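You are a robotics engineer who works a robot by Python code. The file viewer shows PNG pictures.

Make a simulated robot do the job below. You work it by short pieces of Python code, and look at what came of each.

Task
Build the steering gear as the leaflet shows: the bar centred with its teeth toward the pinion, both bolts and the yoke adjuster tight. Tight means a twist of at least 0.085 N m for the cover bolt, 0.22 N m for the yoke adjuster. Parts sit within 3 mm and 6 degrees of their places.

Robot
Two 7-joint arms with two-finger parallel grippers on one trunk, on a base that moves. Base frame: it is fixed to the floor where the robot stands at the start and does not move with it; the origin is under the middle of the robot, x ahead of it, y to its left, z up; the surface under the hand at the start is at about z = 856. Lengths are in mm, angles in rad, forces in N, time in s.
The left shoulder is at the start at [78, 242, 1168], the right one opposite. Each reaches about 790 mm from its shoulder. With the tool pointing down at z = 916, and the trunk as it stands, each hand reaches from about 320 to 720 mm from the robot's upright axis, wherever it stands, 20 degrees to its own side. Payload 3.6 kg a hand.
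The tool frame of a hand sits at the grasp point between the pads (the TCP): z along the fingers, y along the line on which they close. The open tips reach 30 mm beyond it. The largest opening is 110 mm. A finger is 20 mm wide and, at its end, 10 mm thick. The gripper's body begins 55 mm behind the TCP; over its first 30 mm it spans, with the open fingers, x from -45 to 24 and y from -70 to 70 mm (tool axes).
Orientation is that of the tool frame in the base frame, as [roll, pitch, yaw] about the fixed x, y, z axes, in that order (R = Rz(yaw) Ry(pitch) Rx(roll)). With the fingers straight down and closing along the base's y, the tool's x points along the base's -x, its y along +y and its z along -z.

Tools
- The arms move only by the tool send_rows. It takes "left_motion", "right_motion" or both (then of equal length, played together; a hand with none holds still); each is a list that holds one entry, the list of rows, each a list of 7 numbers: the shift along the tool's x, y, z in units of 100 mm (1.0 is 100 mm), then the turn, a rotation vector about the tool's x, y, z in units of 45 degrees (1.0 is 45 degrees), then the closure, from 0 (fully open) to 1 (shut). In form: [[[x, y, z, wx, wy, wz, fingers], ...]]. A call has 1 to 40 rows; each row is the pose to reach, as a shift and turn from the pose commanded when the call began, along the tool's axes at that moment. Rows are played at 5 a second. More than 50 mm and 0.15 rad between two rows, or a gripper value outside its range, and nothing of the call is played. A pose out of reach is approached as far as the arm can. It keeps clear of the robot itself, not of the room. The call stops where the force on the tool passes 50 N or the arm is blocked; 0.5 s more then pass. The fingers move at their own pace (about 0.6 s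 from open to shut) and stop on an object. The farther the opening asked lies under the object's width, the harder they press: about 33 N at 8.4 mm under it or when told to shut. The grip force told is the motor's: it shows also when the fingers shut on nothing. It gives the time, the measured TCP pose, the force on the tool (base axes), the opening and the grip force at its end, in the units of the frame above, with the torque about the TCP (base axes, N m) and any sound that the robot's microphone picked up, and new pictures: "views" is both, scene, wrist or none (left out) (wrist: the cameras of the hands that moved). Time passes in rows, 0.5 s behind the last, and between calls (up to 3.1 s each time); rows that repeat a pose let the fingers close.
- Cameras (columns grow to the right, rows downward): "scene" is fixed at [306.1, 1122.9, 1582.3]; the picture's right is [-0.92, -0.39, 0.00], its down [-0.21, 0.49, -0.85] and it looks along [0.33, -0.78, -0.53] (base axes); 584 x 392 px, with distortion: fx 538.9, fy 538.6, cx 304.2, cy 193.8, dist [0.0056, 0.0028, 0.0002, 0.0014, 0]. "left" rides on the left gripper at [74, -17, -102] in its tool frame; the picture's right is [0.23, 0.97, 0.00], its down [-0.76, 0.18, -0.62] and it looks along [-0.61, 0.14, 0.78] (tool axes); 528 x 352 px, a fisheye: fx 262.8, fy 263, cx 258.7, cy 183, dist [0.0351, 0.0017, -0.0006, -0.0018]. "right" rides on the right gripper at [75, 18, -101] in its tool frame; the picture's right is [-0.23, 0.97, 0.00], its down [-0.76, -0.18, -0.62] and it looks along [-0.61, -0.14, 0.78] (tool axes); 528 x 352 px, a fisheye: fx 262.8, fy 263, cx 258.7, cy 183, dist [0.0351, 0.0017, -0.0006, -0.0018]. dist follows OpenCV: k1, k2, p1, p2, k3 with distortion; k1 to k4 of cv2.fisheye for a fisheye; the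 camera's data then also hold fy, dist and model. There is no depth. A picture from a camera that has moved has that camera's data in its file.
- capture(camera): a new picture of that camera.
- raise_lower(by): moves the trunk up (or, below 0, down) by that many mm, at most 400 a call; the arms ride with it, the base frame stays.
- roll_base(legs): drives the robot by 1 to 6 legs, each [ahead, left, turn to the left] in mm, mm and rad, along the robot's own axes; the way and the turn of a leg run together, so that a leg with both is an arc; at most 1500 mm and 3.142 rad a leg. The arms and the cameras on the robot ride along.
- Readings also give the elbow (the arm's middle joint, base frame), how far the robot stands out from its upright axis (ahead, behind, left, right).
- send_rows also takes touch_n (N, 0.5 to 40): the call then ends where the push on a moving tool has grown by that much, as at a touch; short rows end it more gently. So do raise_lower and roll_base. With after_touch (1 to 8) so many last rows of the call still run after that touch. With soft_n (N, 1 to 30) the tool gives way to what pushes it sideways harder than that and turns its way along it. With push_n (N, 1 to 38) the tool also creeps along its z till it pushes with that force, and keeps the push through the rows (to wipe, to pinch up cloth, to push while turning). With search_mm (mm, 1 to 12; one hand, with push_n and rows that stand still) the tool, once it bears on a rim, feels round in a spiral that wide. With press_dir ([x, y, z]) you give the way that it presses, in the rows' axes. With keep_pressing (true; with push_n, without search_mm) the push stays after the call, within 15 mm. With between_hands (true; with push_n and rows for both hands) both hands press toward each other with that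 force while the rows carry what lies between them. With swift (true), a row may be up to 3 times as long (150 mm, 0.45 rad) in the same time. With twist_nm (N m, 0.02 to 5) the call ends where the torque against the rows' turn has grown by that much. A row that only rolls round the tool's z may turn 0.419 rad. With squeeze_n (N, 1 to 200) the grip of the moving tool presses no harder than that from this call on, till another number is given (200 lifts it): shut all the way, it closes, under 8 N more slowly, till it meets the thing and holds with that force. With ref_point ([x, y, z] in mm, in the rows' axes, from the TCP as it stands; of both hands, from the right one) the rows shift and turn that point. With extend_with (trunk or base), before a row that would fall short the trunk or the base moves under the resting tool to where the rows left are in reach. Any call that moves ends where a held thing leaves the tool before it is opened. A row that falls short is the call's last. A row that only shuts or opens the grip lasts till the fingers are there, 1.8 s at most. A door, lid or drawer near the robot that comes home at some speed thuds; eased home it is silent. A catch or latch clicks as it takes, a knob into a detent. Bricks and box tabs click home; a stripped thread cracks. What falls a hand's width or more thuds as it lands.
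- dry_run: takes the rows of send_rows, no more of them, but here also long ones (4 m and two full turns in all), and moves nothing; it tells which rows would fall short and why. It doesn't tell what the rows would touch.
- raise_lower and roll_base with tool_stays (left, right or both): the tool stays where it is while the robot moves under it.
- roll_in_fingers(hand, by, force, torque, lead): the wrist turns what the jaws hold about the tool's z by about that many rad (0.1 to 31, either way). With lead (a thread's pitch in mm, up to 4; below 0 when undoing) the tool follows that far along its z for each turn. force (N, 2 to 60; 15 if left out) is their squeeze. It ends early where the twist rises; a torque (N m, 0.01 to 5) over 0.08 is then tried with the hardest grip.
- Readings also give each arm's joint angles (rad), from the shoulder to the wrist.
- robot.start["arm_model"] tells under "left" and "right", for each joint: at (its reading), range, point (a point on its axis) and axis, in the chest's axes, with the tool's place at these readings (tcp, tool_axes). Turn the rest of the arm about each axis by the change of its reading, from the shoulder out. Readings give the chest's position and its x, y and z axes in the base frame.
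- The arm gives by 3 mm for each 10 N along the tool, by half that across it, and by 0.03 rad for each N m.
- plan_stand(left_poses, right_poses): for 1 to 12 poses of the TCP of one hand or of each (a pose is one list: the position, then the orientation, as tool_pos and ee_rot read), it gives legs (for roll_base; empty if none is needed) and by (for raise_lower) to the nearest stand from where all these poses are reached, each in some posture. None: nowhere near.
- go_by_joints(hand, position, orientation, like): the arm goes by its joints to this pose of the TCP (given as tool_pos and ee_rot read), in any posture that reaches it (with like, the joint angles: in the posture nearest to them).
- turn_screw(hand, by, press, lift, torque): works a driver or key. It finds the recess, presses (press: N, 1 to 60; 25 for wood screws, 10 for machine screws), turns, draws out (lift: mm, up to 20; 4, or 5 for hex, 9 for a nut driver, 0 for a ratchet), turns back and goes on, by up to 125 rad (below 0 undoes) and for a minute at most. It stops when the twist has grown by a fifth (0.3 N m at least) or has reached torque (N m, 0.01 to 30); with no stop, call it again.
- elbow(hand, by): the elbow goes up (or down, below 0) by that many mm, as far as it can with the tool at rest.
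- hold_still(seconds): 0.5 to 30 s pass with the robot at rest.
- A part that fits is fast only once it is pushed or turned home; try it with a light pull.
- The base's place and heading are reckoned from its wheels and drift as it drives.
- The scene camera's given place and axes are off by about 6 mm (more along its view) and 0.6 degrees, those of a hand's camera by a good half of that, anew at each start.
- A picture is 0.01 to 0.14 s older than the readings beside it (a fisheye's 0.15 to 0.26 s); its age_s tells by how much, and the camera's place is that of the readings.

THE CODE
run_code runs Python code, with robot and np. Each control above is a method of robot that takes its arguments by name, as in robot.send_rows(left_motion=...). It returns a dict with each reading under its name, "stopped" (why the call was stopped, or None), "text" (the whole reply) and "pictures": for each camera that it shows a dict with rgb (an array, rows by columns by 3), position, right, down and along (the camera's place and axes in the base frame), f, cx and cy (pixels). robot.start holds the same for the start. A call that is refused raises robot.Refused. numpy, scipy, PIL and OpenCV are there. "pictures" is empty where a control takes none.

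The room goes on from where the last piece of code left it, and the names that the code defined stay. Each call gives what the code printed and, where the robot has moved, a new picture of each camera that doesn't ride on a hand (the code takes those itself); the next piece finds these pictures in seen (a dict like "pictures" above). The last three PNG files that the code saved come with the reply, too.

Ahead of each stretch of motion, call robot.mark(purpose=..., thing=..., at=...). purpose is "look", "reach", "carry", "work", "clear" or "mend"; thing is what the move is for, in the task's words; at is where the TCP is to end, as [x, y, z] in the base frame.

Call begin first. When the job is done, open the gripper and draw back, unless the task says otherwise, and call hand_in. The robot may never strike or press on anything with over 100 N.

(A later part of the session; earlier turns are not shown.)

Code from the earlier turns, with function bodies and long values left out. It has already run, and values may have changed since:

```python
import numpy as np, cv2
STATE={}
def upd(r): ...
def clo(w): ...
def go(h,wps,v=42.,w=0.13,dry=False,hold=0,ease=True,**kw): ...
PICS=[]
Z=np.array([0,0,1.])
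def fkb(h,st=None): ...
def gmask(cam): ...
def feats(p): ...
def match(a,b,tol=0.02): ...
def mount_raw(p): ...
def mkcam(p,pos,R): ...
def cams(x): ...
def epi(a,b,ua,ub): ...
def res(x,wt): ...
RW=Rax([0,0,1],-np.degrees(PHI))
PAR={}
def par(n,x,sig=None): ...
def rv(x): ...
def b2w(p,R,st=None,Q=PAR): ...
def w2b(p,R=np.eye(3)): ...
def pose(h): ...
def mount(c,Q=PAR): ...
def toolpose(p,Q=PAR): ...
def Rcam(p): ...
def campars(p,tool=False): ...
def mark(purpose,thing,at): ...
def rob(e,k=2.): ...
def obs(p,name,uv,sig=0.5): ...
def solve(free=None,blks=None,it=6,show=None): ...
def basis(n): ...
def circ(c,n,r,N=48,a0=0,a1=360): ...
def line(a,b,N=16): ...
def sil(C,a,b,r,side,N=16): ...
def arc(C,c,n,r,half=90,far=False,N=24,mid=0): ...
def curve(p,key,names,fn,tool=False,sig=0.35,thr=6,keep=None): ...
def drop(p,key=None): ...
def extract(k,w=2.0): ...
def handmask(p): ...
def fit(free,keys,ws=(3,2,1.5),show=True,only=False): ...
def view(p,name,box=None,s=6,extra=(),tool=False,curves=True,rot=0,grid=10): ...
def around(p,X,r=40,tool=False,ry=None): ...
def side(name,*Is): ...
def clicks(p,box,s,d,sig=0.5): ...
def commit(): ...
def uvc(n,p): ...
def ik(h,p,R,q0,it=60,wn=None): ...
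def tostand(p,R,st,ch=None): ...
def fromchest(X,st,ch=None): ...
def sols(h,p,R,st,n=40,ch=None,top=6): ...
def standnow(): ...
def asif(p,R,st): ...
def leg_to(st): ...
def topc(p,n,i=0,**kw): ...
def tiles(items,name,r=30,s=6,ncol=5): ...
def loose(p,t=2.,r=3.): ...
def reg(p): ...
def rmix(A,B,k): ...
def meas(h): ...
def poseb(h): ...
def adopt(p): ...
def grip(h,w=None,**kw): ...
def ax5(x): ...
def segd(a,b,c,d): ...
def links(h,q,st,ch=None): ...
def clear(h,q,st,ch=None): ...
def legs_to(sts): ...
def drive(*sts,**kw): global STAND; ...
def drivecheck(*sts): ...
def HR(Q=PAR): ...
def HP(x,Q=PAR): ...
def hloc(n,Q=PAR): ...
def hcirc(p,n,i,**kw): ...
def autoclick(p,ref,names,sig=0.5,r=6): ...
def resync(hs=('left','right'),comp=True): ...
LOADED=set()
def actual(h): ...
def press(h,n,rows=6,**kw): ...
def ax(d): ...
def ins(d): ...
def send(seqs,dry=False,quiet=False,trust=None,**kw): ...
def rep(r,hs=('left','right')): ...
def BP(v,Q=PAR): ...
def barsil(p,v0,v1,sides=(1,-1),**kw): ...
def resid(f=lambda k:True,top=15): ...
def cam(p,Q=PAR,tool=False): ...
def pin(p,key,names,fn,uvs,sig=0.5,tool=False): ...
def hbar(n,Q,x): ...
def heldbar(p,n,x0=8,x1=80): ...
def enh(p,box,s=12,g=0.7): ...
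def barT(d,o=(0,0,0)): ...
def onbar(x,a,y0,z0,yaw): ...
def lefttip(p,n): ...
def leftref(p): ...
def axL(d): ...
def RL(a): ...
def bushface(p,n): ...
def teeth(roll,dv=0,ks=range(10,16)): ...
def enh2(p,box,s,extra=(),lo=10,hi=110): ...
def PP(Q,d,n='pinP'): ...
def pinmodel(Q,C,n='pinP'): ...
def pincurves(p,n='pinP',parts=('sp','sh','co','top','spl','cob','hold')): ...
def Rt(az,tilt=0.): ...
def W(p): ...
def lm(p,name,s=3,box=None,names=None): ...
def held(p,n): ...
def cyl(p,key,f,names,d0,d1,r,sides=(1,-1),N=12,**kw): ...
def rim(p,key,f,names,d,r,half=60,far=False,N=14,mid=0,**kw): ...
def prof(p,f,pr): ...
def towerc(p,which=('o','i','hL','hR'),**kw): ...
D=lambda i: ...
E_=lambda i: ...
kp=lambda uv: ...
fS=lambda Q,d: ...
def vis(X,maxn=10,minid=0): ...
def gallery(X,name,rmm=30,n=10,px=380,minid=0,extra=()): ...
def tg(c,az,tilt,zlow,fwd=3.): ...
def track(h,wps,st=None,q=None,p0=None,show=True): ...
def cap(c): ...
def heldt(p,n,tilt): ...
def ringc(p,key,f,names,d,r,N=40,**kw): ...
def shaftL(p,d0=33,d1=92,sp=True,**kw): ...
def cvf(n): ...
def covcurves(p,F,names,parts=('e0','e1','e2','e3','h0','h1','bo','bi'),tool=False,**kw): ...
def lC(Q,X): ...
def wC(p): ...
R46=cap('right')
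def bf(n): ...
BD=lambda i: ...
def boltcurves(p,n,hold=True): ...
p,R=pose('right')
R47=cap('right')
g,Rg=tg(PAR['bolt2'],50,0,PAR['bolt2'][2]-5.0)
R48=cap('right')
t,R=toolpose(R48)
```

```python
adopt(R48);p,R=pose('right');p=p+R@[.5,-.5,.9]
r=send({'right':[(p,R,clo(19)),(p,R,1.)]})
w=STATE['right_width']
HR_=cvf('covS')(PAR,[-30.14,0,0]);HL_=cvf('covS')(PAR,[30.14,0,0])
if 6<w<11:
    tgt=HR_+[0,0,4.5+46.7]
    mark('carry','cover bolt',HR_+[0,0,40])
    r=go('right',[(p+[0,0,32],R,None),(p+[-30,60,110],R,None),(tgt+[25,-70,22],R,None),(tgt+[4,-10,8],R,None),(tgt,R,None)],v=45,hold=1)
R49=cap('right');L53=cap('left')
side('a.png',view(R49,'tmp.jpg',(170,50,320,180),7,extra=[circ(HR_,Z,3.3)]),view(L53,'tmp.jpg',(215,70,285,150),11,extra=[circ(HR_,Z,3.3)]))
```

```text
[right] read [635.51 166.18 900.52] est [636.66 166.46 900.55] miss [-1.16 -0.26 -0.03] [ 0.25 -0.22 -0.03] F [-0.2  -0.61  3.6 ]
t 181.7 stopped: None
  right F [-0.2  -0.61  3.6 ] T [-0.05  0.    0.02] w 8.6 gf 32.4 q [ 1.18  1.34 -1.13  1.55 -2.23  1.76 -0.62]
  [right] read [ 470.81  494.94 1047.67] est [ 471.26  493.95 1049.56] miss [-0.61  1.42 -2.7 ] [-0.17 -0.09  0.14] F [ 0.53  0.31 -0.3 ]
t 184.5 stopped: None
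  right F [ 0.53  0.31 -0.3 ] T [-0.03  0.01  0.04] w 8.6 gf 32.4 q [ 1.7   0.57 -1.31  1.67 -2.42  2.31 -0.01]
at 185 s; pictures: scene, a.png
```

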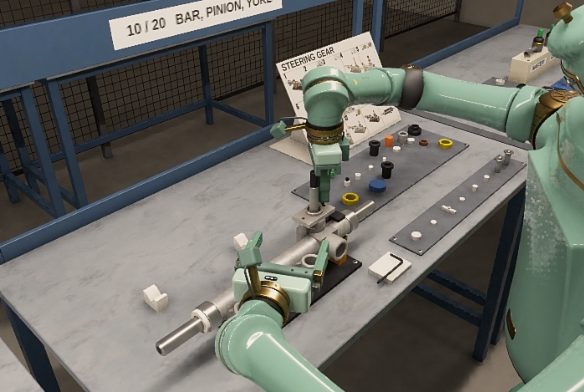

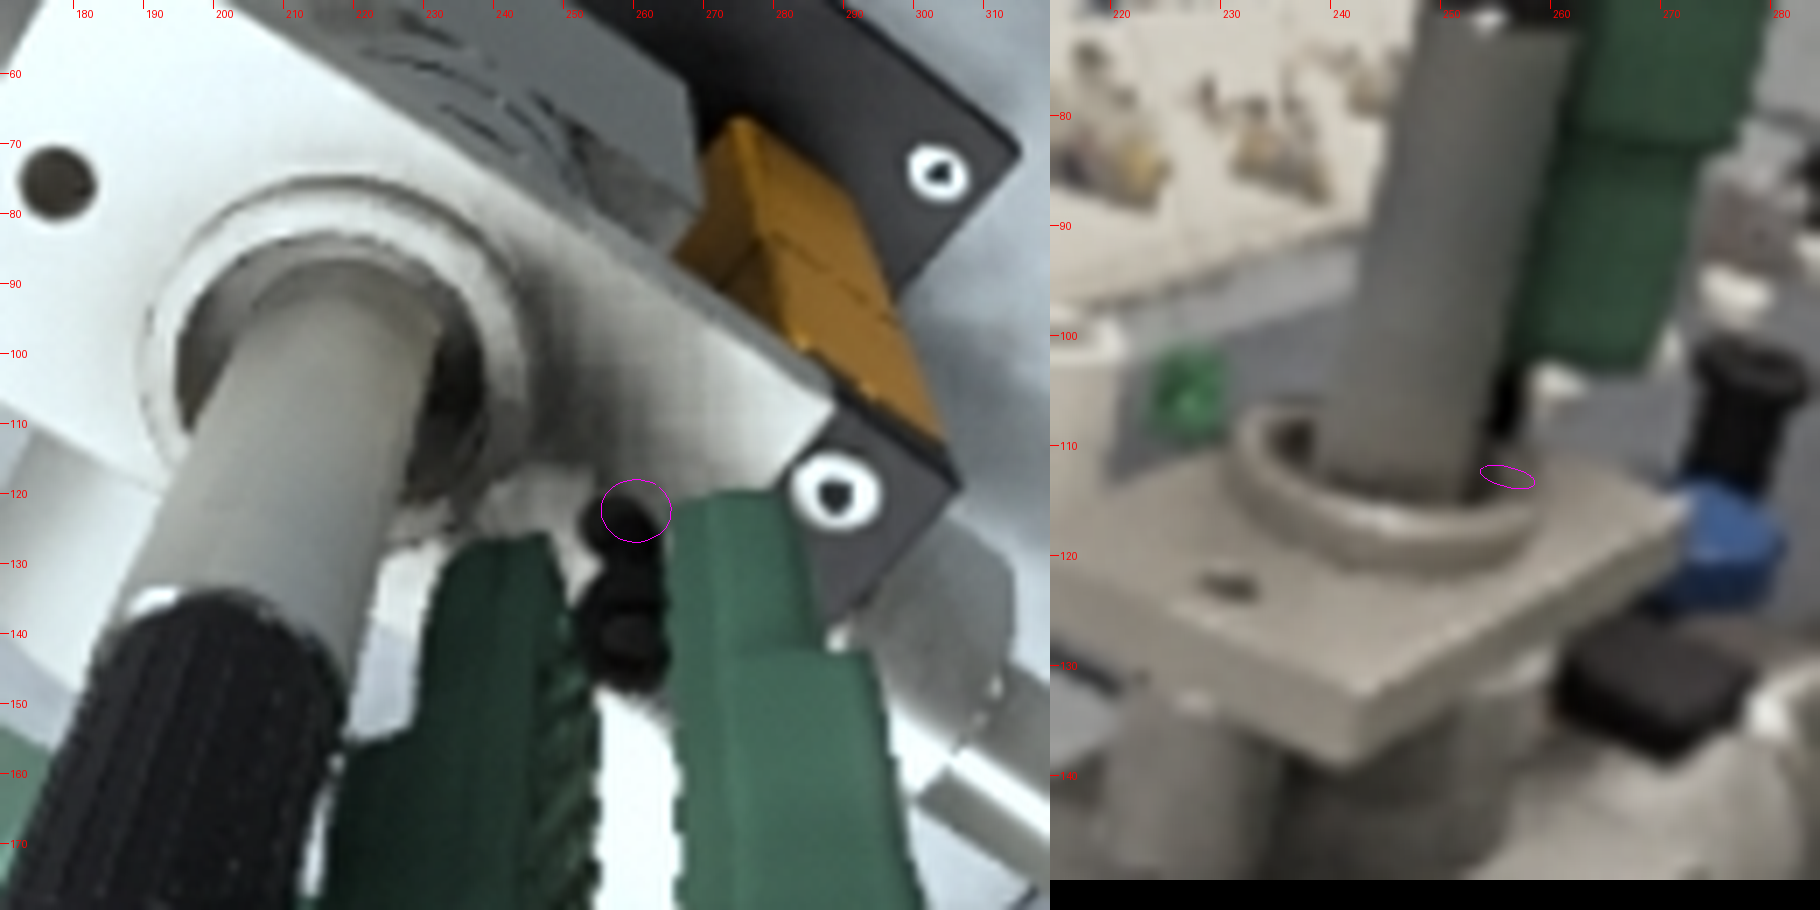

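```python
loose(R49,2,1.5)
clicks(R49,(170,50),7,dict(psFR=(938,173),csR=(835,493)),0.5);commit();solve(['e%d'%R49['id']])
FS=cvf('covS')
covcurves(R49,FS,['covS'],parts=('h0',));curve(R49,'cov_h1',['covS','covD'],lambda Q,C:FS(Q,circ([-Q['covD'][2],0,0],Z,Q['covD'][3],24)),keep=lambda uv:uv[:,1]<127)
curve(R49,'cov_e3',['covS','covD'],lambda Q,C:FS(Q,line([-36,-Q['covD'][1],0],[36,-Q['covD'][1],0],20)))
curve(R49,'cov_bi',['covS','covD'],lambda Q,C:FS(Q,circ([0,0,Q['covD'][5]],Z,Q['covD'][6],40)),keep=lambda uv:uv[:,1]<105)
par('hb1',[0,0,24.7,0,0],[.7,.3,.7,25,10])
def heldv(p,n):
    loc=lambda Q,d:Q[n][:3]+np.array([Q[n][3]*1e-3,Q[n][4]*1e-3,1.])*d
    f,ns=held(p,n);return f,ns,loc
f1,n1,l1=heldv(R49,'hb1')
curve(R49,'hbt',['hb1'],lambda Q,C:arc(C,l1(Q,.4),Z,4.9,50,far=True,N=10),tool=True)
fit(['hb1','e%d'%R49['id']],lambda k:k[0]==R49['id'],ws=(2,1.5,1))
print(PAR['e%d'%R49['id']],'tip',f1(PAR,22),'hole',HR_)
pb=[(0,6,5),(6,22,3)]
q=dict(R49);q['rgb']=(255*(R49['rgb']/255.)**.5).astype(np.uint8)
side('a.png',view(q,'tmp.jpg',(235,105,285,160),16,extra=prof(R49,f1,pb)),view(q,'tmp.jpg',(235,105,285,160),16,curves=False),view(L53,'tmp.jpg',(245,95,270,120),12,extra=prof(L53,f1,pb)))
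```

```text
cost 22 n 81 last step 0.01
  hb1 [-0.16  0.07 24.66 -0.08  0.03] +- [ 0.39  0.23  0.59 25.   10.  ]
[ 2.78 -1.08  0.08 -1.04  0.1  -0.74] tip [ 473.99  492.55 1002.98] hole [471.45 493.52 999.17]
at 185 s; pictures: a.png
```

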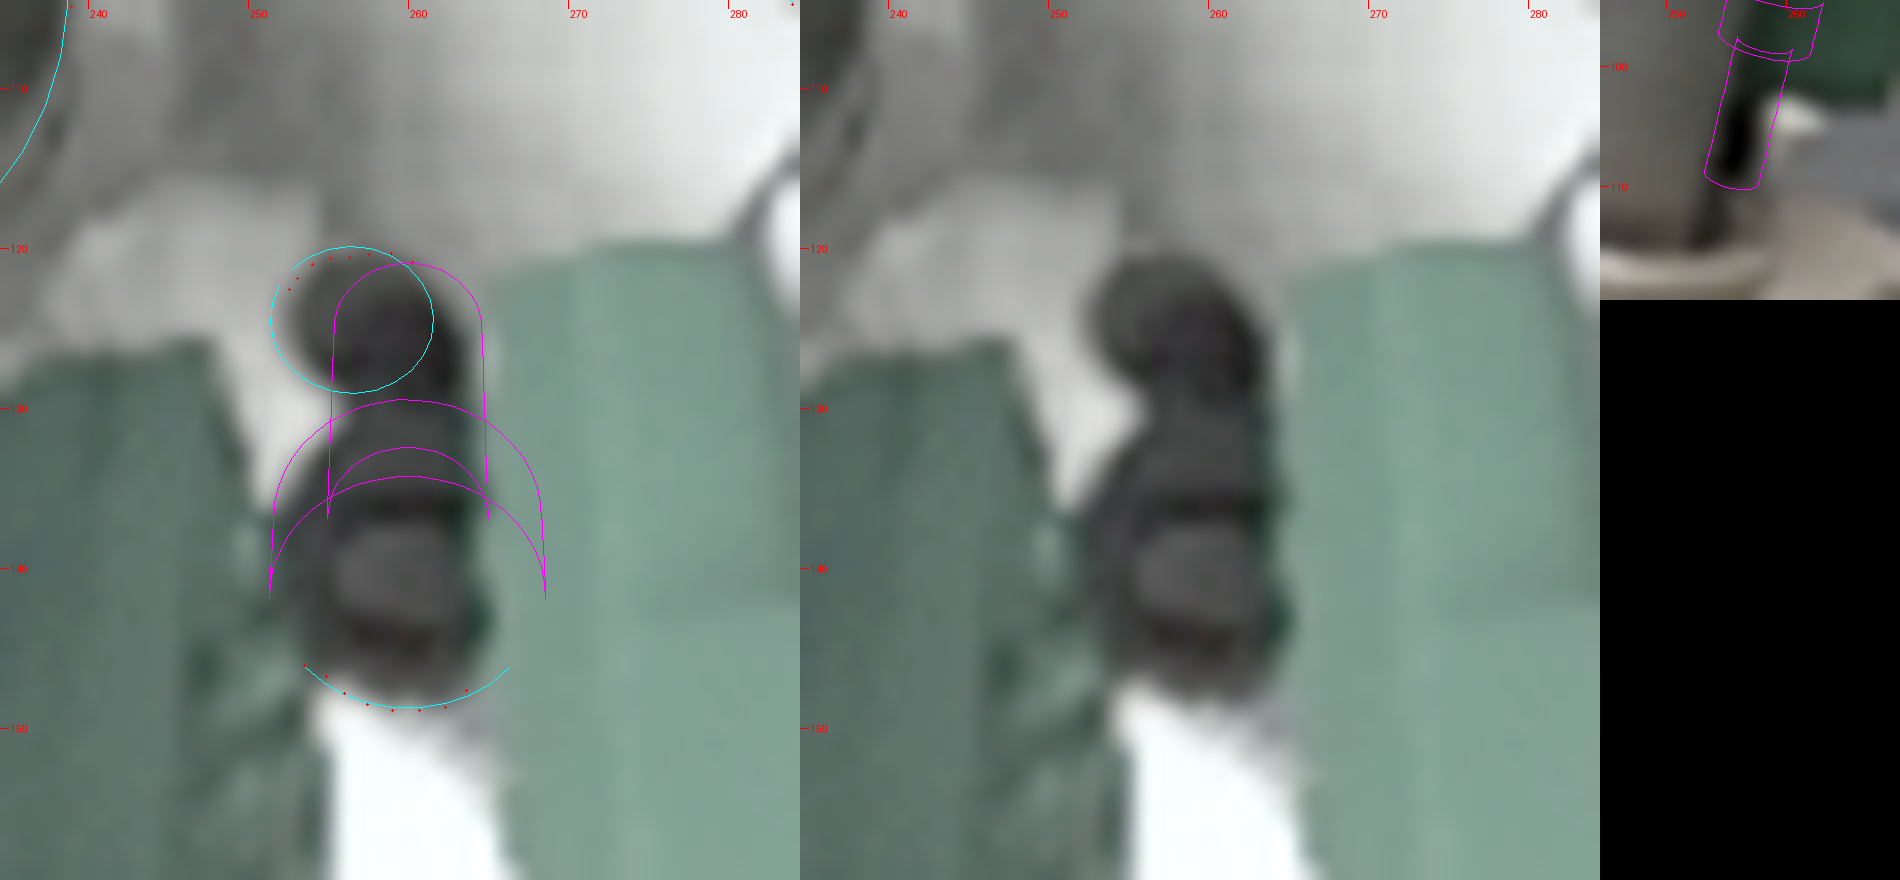

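```python
adopt(R49);p,R=pose('right')
r=go('right',[(p+[-2.25,0.85,-2.5],R,None)],v=3,ease=False)
R50=cap('right');L54=cap('left');loose(R50,1,1)
covcurves(R50,FS,['covS'],parts=('h0',))
curve(R50,'cov_e3',['covS','covD'],lambda Q,C:FS(Q,line([-36,-Q['covD'][1],0],[36,-Q['covD'][1],0],20)))
curve(R50,'cov_bi',['covS','covD'],lambda Q,C:FS(Q,circ([0,0,Q['covD'][5]],Z,Q['covD'][6],40)),keep=lambda uv:uv[:,1]<105)
autoclick(R50,R49,['psFR','csR']);commit()
fit(['e%d'%R50['id']],lambda k:k[0]==R50['id'],ws=(2,1.5,1))
f1,n1,l1=heldv(R50,'hb1');print(PAR['e%d'%R50['id']],'tip',f1(PAR,22),'hole',HR_)
q=dict(R50);q['rgb']=(255*(R50['rgb']/255.)**.5).astype(np.uint8);pb=[(0,6,5),(6,21.5,2.5)]
side('a.png',view(q,'tmp.jpg',(235,105,285,160),16,extra=prof(R50,f1,pb)+[circ(HR_,Z,3.2)]),view(q,'tmp.jpg',(235,105,285,160),16,curves=False),view(L54,'tmp.jpg',(245,95,270,120),12,extra=prof(L54,f1,pb)))
```

```text
[right] read [ 470.03  493.66 1047.07] est [ 471.79  493.72 1047.14] miss [-1.76 -0.04 -0.07] [ 0.12 -0.16 -0.02] F [ 0.47 -0.68  3.6 ]
t 185.1 stopped: None
  right F [ 0.47 -0.68  3.6 ] T [-0.03 -0.08 -0.03] w 8.6 gf 33.2 q [ 1.7   0.57 -1.3   1.68 -2.42  2.3   0.  ]
psFR [3.12 1.17]; csR [4.16 1.63]; cost 41 n 36 last step 0.02
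[-0.25 -1.   -0.12  0.45 -0.23  0.23] tip [ 469.86  492.46 1000.29] hole [471.45 493.52 999.17]
at 185 s; pictures: scene, a.png
```

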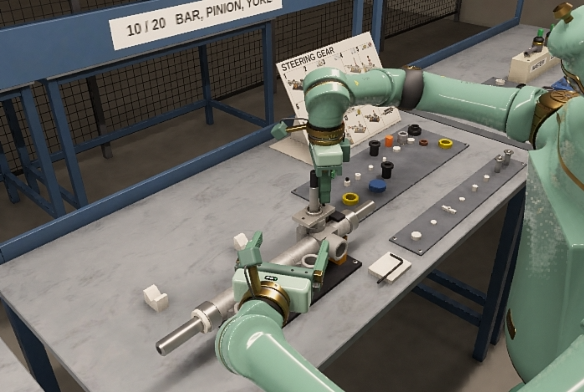

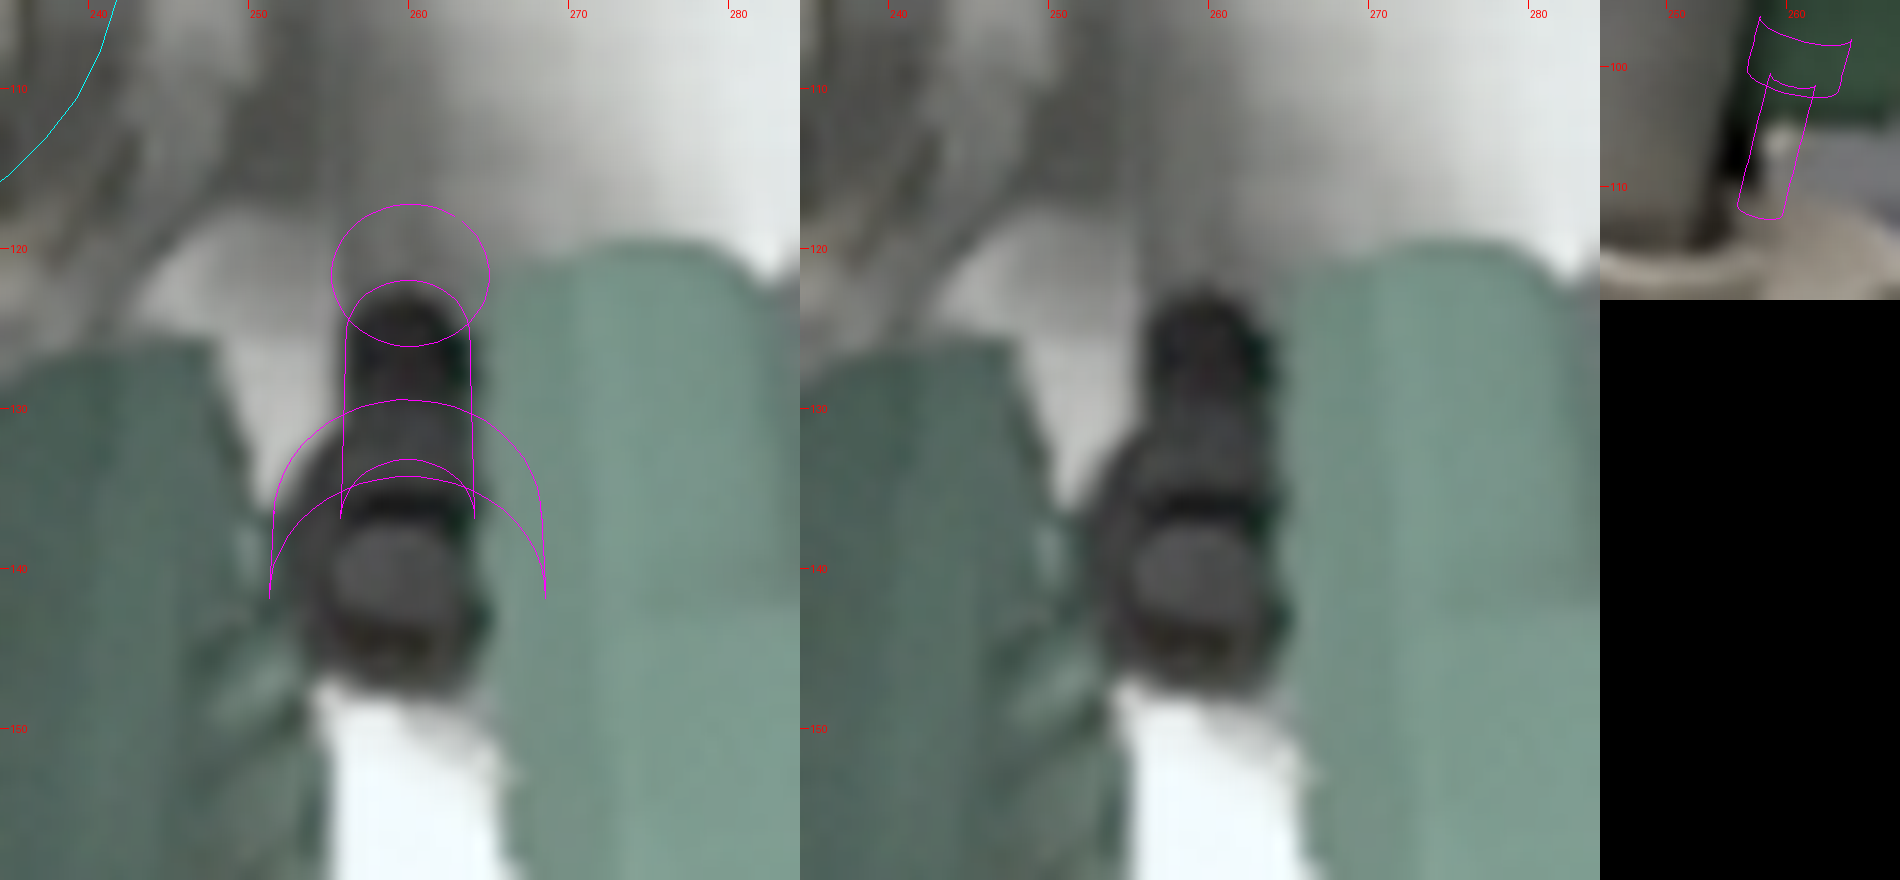

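```python
R50['tcp'],R50['Rt']=poseb('right');PAR['e%d'%R50['id']][:]=0;loose(R50,1.2,1)
drop(R50);solve(['e%d'%R50['id']]);print(PAR['e%d'%R50['id']])
covcurves(R50,FS,['covS'],parts=('h0',))
curve(R50,'cov_e3',['covS','covD'],lambda Q,C:FS(Q,line([-36,-Q['covD'][1],0],[36,-Q['covD'][1],0],20)))
curve(R50,'cov_bi',['covS','covD'],lambda Q,C:FS(Q,circ([0,0,Q['covD'][5]],Z,Q['covD'][6],40)),keep=lambda uv:uv[:,1]<105)
fit(['e%d'%R50['id']],lambda k:k[0]==R50['id'],ws=(2,1.5,1))
print(PAR['e%d'%R50['id']],'tip',f1(PAR,22),'hole',HR_,toolpose(R50)[0],toolpose(R49)[0])
side('a.png',view(R49,'tmp.jpg',(160,55,320,160),6,extra=[circ(HR_,Z,3.2)]),view(R50,'tmp.jpg',(160,55,320,160),6,extra=[circ(HR_,Z,3.2)]))
side('b.png',view(L53,'tmp.jpg',(235,10,315,130),8),view(L54,'tmp.jpg',(235,10,315,130),8))
```

```text
[ 0.1   0.82 -0.35  0.11  0.03  0.01]
cost 13 n 62 last step 0.01
[ 0.72  1.52  0.72 -0.07  0.13 -0.2 ] tip [ 472.45  494.91 1001.21] hole [471.45 493.52 999.17] [ 472.5   495.24 1047.87] [ 474.04  492.87 1049.64]
at 185 s; pictures: a.png, b.png
```

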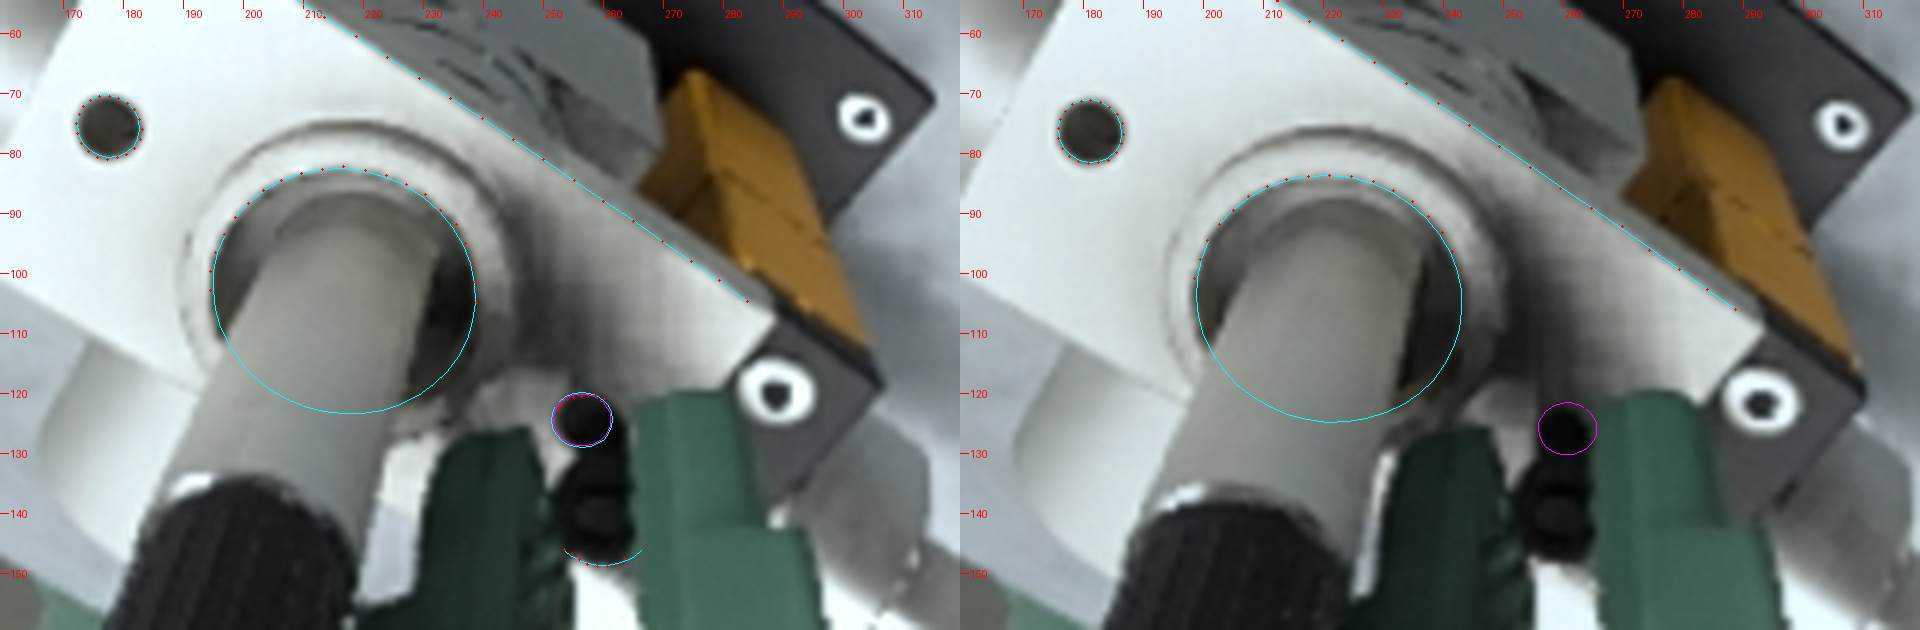

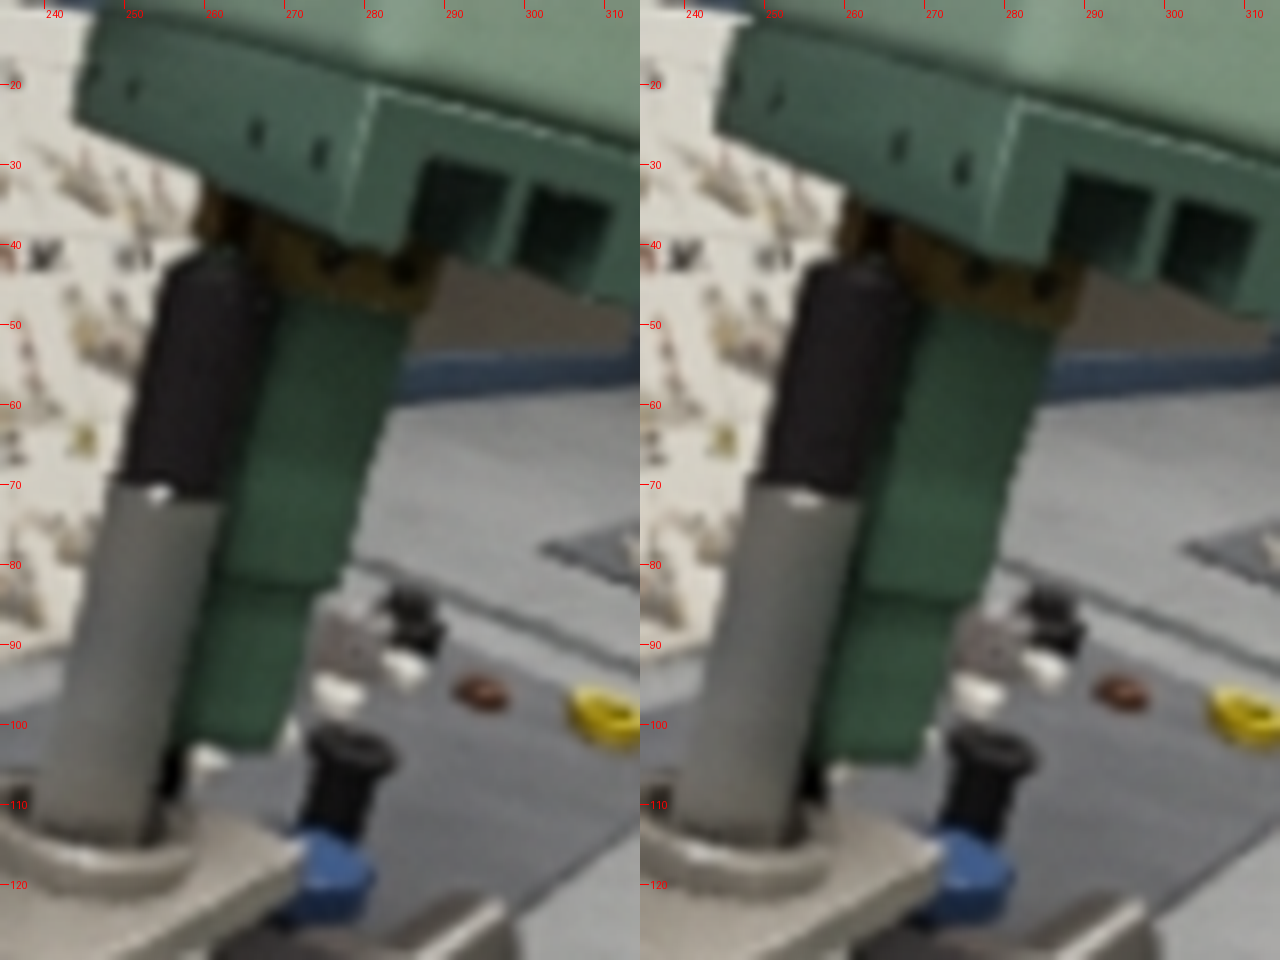

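```python
r=robot.hold_still(seconds=0.5);upd(r);print(RW@np.array(r['right_mean force']),RW@np.array(r['right_force']),actual('right')[0])
LOADED.add('right');R51=cap('right');L55=cap('left');LOADED.discard('right')
loose(R51,1.5,1);autoclick(R51,R50,['psFR','csR']);commit();solve(['e%d'%R51['id']])
def covref(p,keepb=lambda uv:uv[:,1]<105,parts=('h0',),e=-1):
    covcurves(p,FS,['covS'],parts=parts)
    curve(p,'cov_e3',['covS','covD'],lambda Q,C:FS(Q,line([-36,e*Q['covD'][1],0],[36,e*Q['covD'][1],0],20)))
    curve(p,'cov_bi',['covS','covD'],lambda Q,C:FS(Q,circ([0,0,Q['covD'][5]],Z,Q['covD'][6],40)),keep=keepb)
covref(R51);fit(['e%d'%R51['id']],lambda k:k[0]==R51['id'],ws=(2,1.5,1))
f1,n1,l1=heldv(R51,'hb1');print(PAR['e%d'%R51['id']],'tip',f1(PAR,22),'hole',HR_)
q=dict(R51);q['rgb']=(255*(R51['rgb']/255.)**.5).astype(np.uint8)
side('a.png',view(q,'tmp.jpg',(240,110,280,155),20,extra=prof(R51,f1,pb)+[circ(HR_,Z,3.2)]),view(q,'tmp.jpg',(240,110,280,155),20,curves=False))
```

```text
[ 0.72 -0.72  3.73] [ 0.46 -0.36  3.5 ] [ 469.99  493.75 1046.97]
psFR [ 0.47 -0.14]; csR [ 0.71 -0.51]; cost 14 n 63 last step 0.00
[ 0.07  1.65  0.74 -0.03  0.09 -0.23] tip [ 471.81  495.04 1001.23] hole [471.45 493.52 999.17]
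at 186 s; pictures: scene, a.png
```

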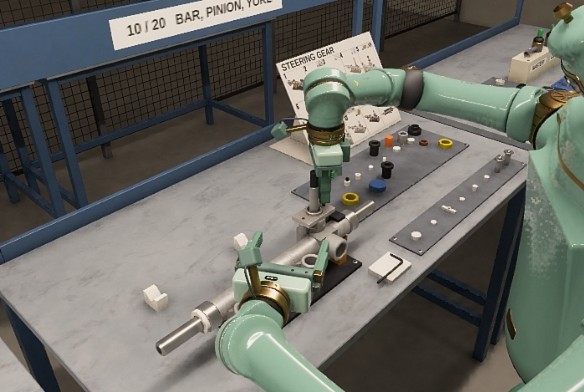

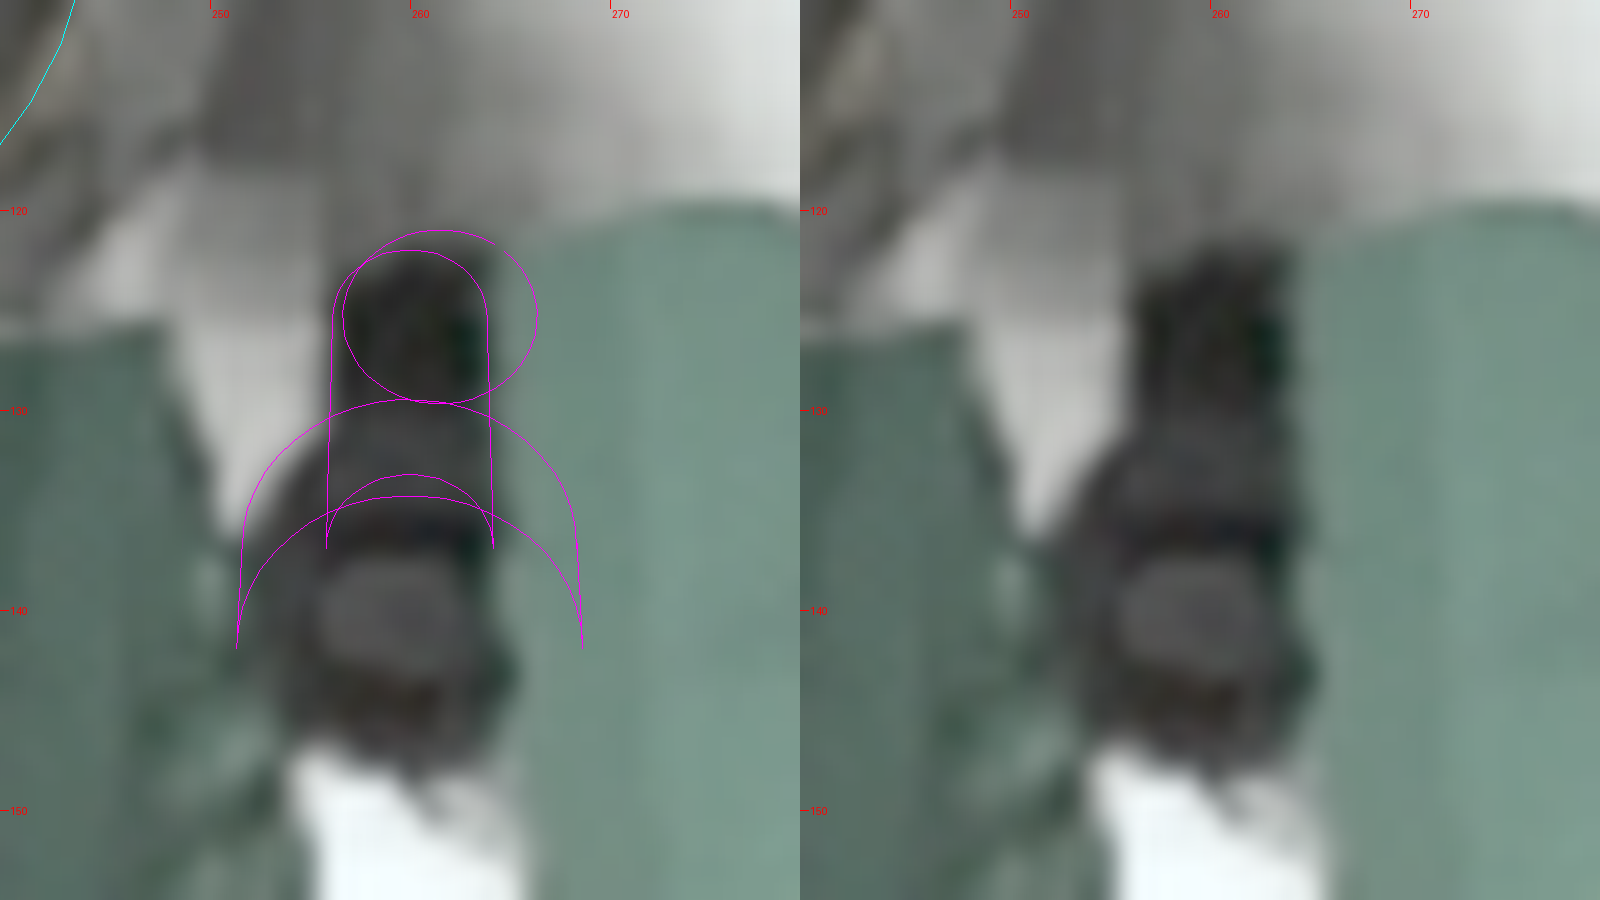

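```python
p,R=pose('right');d=np.array([0.15,-1.25,0])
s=[(p+d*.5+[0,0,2.2],R,1.),(p+d+[0,0,1.8],R,1.)]+[(p+d+[0,0,-z],R,1.) for z in (0,2,4.5,7,9.5)]
r=send({'right':s},touch_n=5)
print(actual('right')[0])
LOADED.add('right');R52=cap('right');L56=cap('left');LOADED.discard('right')
q=dict(R52);q['rgb']=(255*(R52['rgb']/255.)**.5).astype(np.uint8)
side('a.png',view(q,'tmp.jpg',(200,80,300,170),10,curves=False),view(L56,'tmp.jpg',(235,10,315,130),7.5))
```

```text
[right] read [ 468.9   493.54 1039.57] est [ 471.94  492.47 1039.57] miss [-3.03  1.12  1.93] [ 0.15 -0.03 -0.02] F [-0.18  0.47  1.9 ]
t 187.8 stopped: stopped in row 7 (right hand): the force on the tool changed by as much as was asked; the commanded pose now lies on the row's line, as far along as the tool got
  right F [-0.18  0.47  1.9 ] T [ 0.05 -0.02 -0.03] w 8.6 gf 32.9 q [ 1.68  0.57 -1.3   1.69 -2.42  2.29  0.01]
[ 468.9   493.54 1039.57]
at 188 s; pictures: scene, a.png
```

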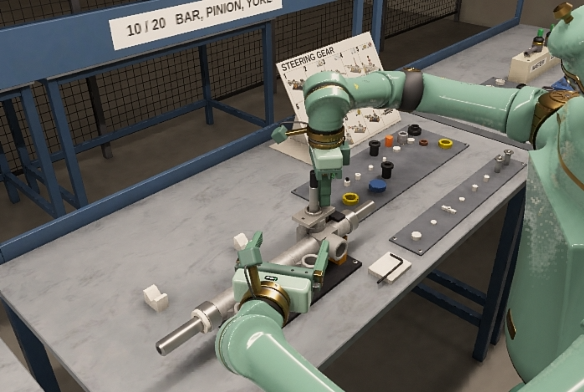

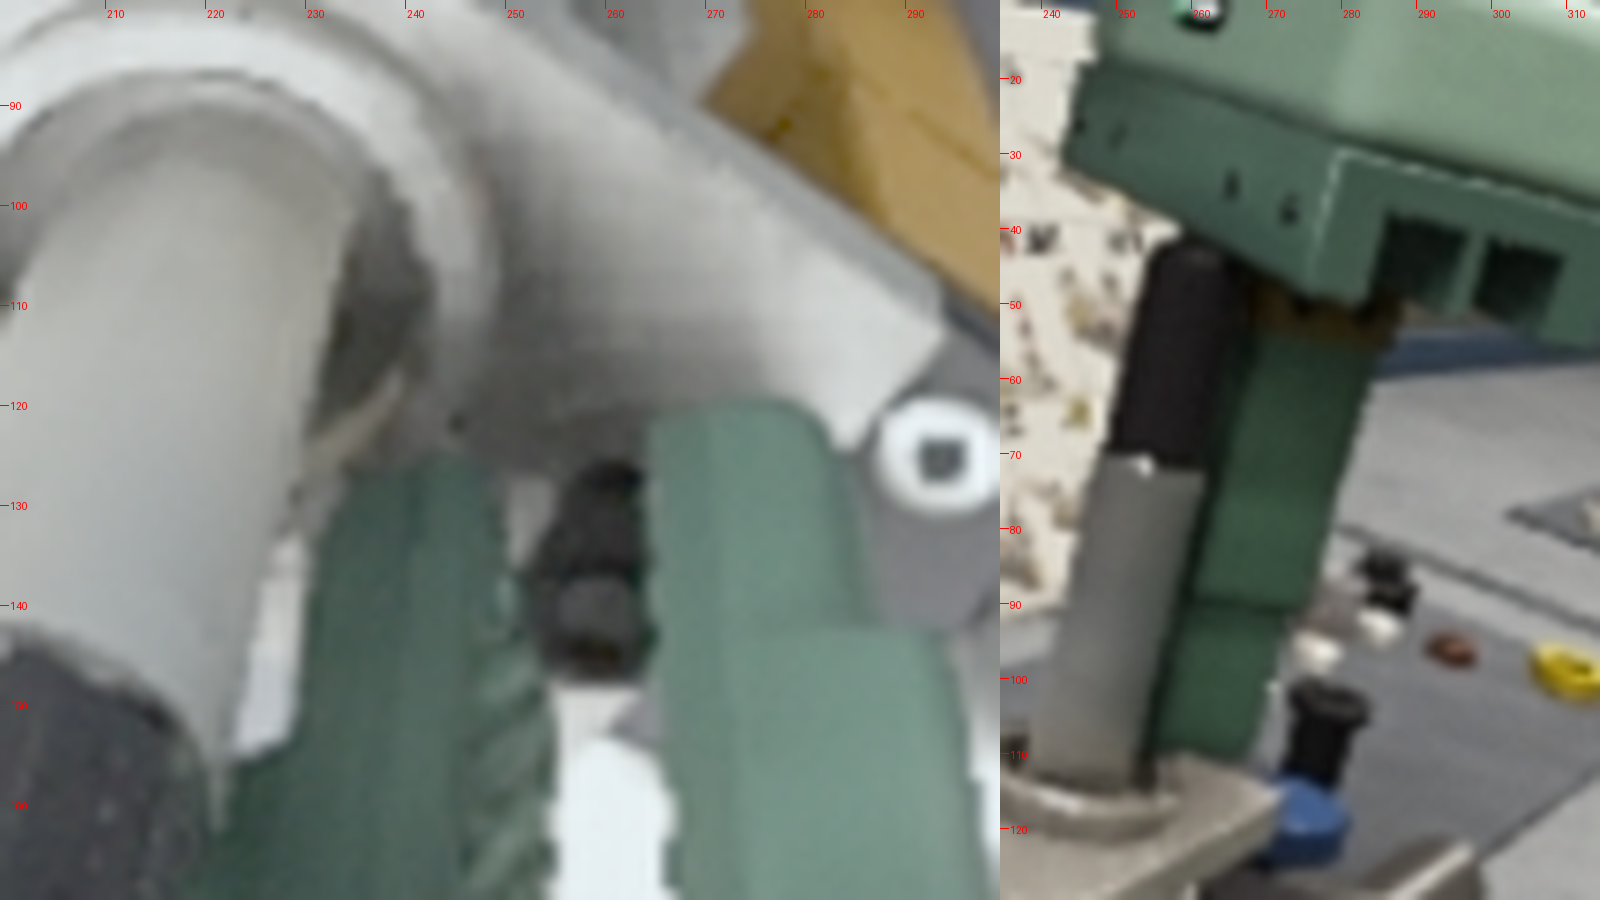

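```python
p,R=pose('right')
mark('clear','cover bolt',p+[0,0,20])
r=send({'right':[(p+[0,0,.5],R,clo(19)),(p+[0,0,.8],R,clo(19))]},quiet=True)
R53=cap('right')
g,Rg=tg(PAR['bolt1'],72,0,PAR['bolt1'][2]-5.6)
mark('reach','cover bolt',g)
r=go('right',[(p+[0,-2,22],R,None),(p+[40,-70,20],rmix(R,Rg,.3),None),(g+[-15,25,70],Rg,clo(26)),(g+[0,0,20],Rg,clo(24))],v=45,hold=1)
R54=cap('right');L57=cap('left')
loose(R54,1.5,1.5)
side('a.png',lm(R54,'tmp.jpg',5,(150,0,400,200)),view(L57,'tmp.jpg',(205,85,285,145),8))
```

```text
[right] read [632.76 213.46 918.87] est [635.05 212.16 919.56] miss [-3.24  1.9  -0.99] [ 0.07 -0.17 -0.11] F [0.26 0.74 0.2 ]
t 191.2 stopped: None
  right F [0.26 0.74 0.2 ] T [-0.04  0.02  0.  ] w 24.6 gf 0.1 q [ 1.48  1.26 -1.42  1.57 -2.2   1.77 -0.89]
at 191 s; pictures: scene, a.png
```

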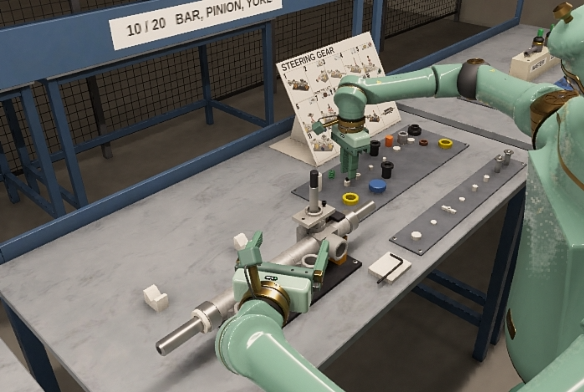

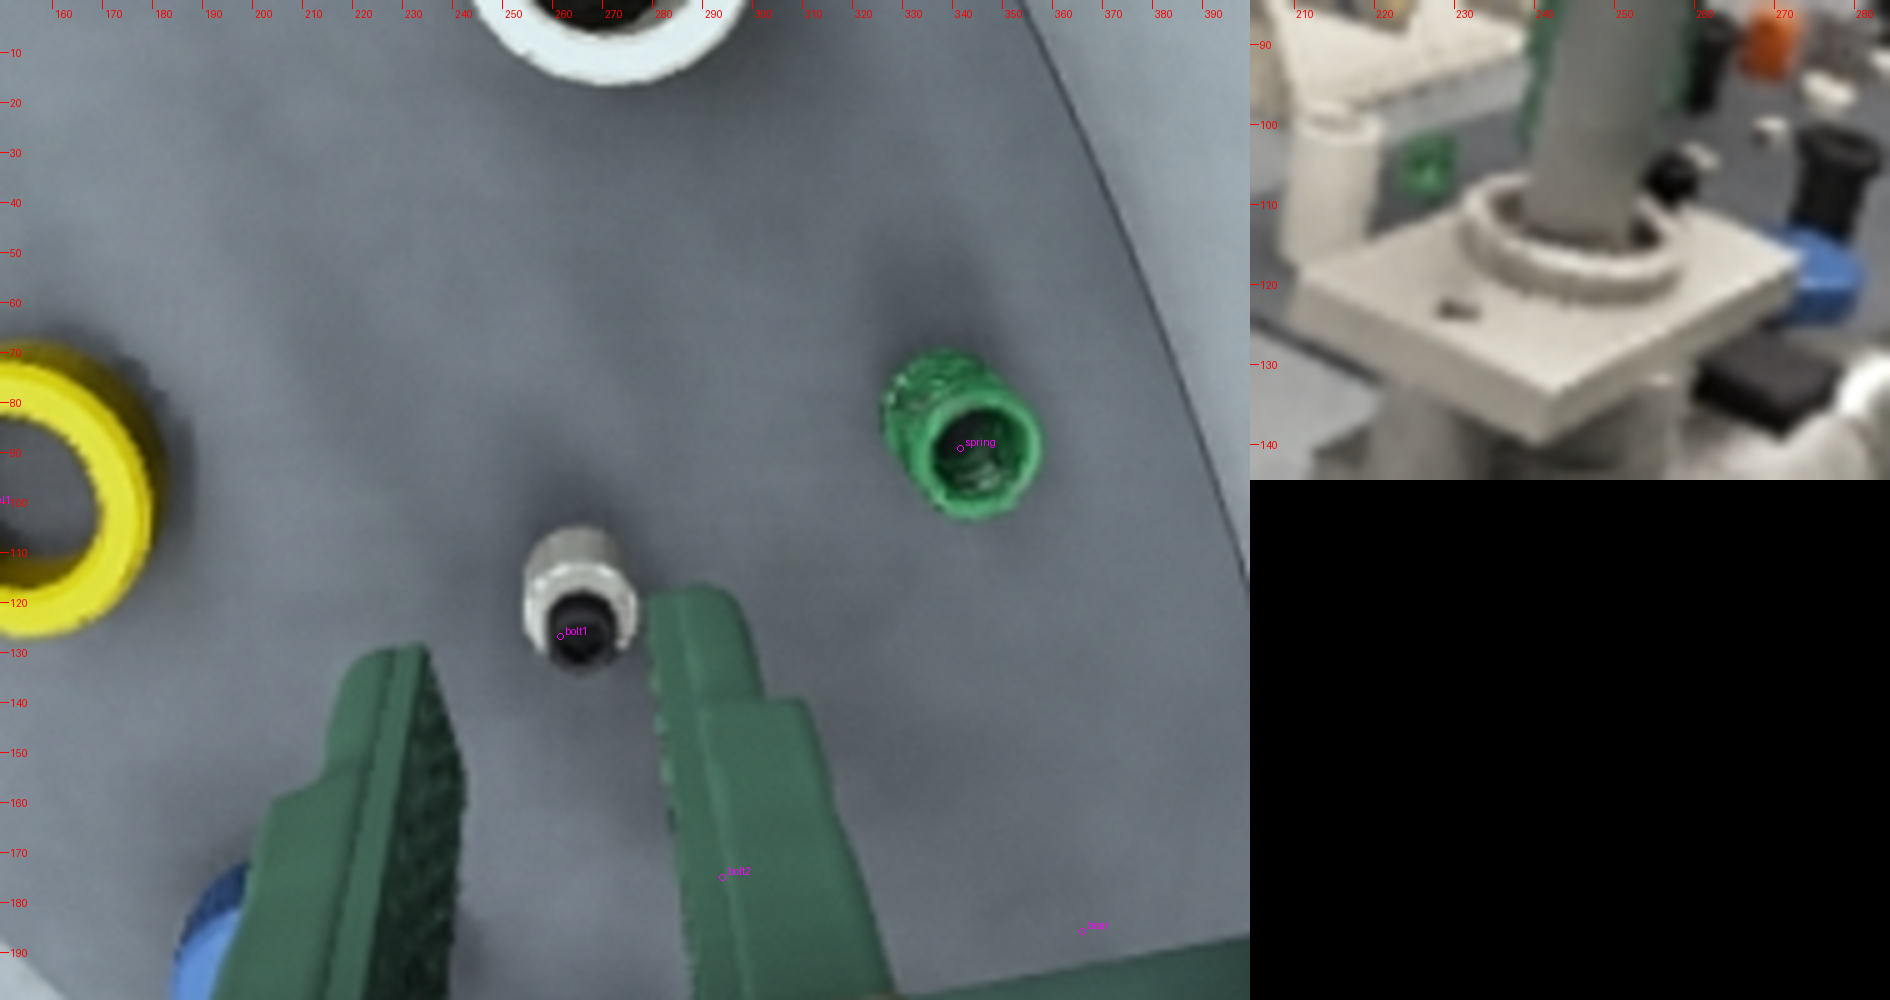

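```python
clicks(R54,(150,0),5,dict(spring=(982,458),bolt1=(582,636)),0.6);commit();solve(['e%d'%R54['id']])
boltcurves(R54,'bolt1');topc(R54,'yel1',1)
fit(['e%d'%R54['id']],lambda k:k[0]==R54['id'],ws=(2,1.5,1));print(PAR['e%d'%R54['id']])
adopt(R54)
r=go('right',[(g+[0,0,6],Rg,None),(g,Rg,clo(20))],v=12)
R55=cap('right');loose(R55,.8,1);boltcurves(R55,'bolt1');topc(R55,'yel1',1)
fit(['e%d'%R55['id']],lambda k:k[0]==R55['id'],ws=(2,1.5,1.));print(PAR['e%d'%R55['id']]);t,R=toolpose(R55);hb=R.T@(PAR['bolt1'][:3]-t);print('in tool',hb)
view(R55,'a.png',(170,70,320,180),7)
```

```text
cost 18 n 76 last step 0.01
[-2.17  2.15  0.86  0.84  1.    2.85]
  [right] read [637.46 209.74 899.17] est [636.17 211.41 899.79] miss [ 1.41 -1.88 -0.69] [-0.04 -0.13 -0.11] F [-0.21 -0.29  0.  ]
t 192.7 stopped: None
  right F [-0.21 -0.29  0.  ] T [-0.05  0.01 -0.01] w 19.9 gf 0.0 q [ 1.43  1.25 -1.43  1.53 -2.18  1.71 -0.88]
cost 17 n 75 last step 0.01
[ 0.13 -1.44 -0.88  0.17  0.19  1.21]
in tool [ 1.46 -0.76 23.25]
at 193 s; pictures: scene, a.png
```

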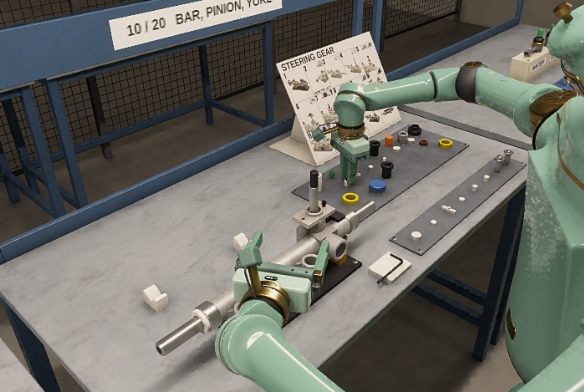

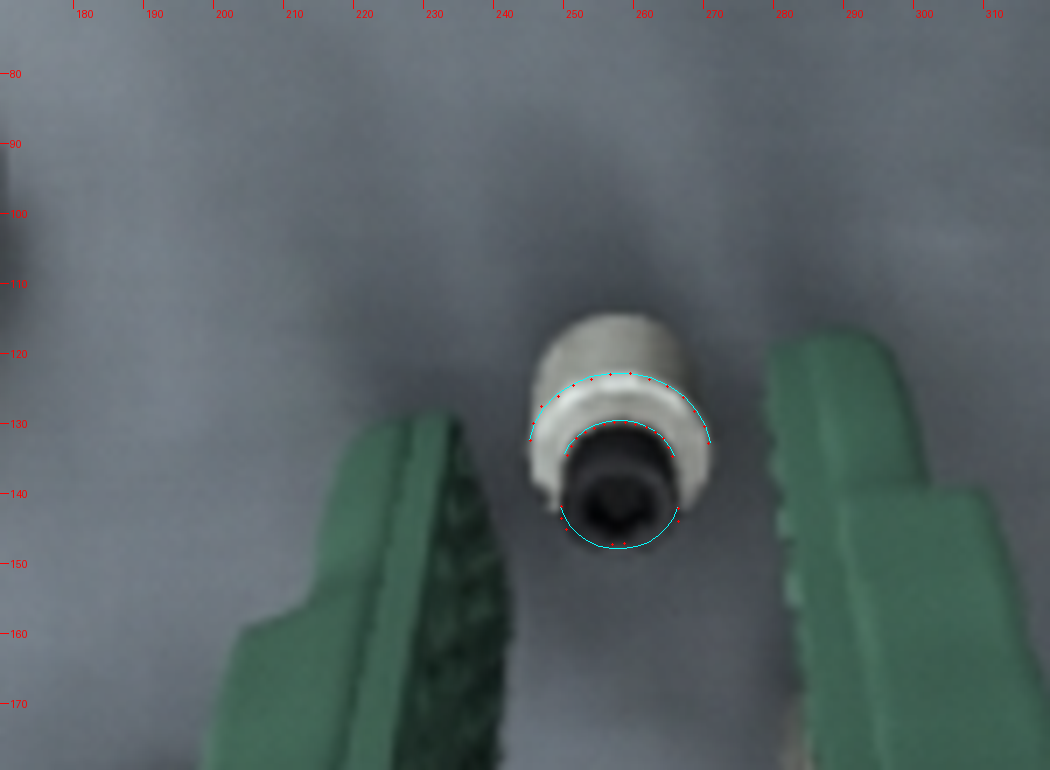

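```python
adopt(R55);p,R=pose('right');p=p+R@[.9,-.75,-.3]
r=send({'right':[(p,R,clo(19)),(p,R,1.)]})
w=STATE['right_width']
if 6<w<11:
    tgt=HL_+[0,0,5+47.5]
    mark('carry','cover bolt',HL_+[0,0,40])
    r=go('right',[(p+[0,0,32],R,None),(p+[-25,70,110],R,None),(tgt+[65,-25,20],R,None),(tgt+[10,0,6],R,None),(tgt,R,None)],v=45,hold=2)
R56=cap('right');L58=cap('left')
q=dict(R56);q['rgb']=(255*(R56['rgb']/255.)**.6).astype(np.uint8)
side('a.png',view(q,'tmp.jpg',(170,50,320,180),7,extra=[circ(HL_,Z,3.3)]),view(L58,'tmp.jpg',(205,70,275,150),11,extra=[circ(HL_,Z,3.3)]))
```

```text
[right] read [636.28 210.57 897.57] est [635.9  211.01 899.04] miss [ 0.41 -0.5  -1.63] [ 0.04  0.11 -0.44] F [-1.52 -0.79  0.  ]
t 193.4 stopped: None
  right F [-1.52 -0.79  0.  ] T [ 0.04  0.04 -0.08] w 14.2 gf 33.0 q [ 1.43  1.25 -1.43  1.53 -2.18  1.71 -0.88]
at 193 s; pictures: scene, a.png
```

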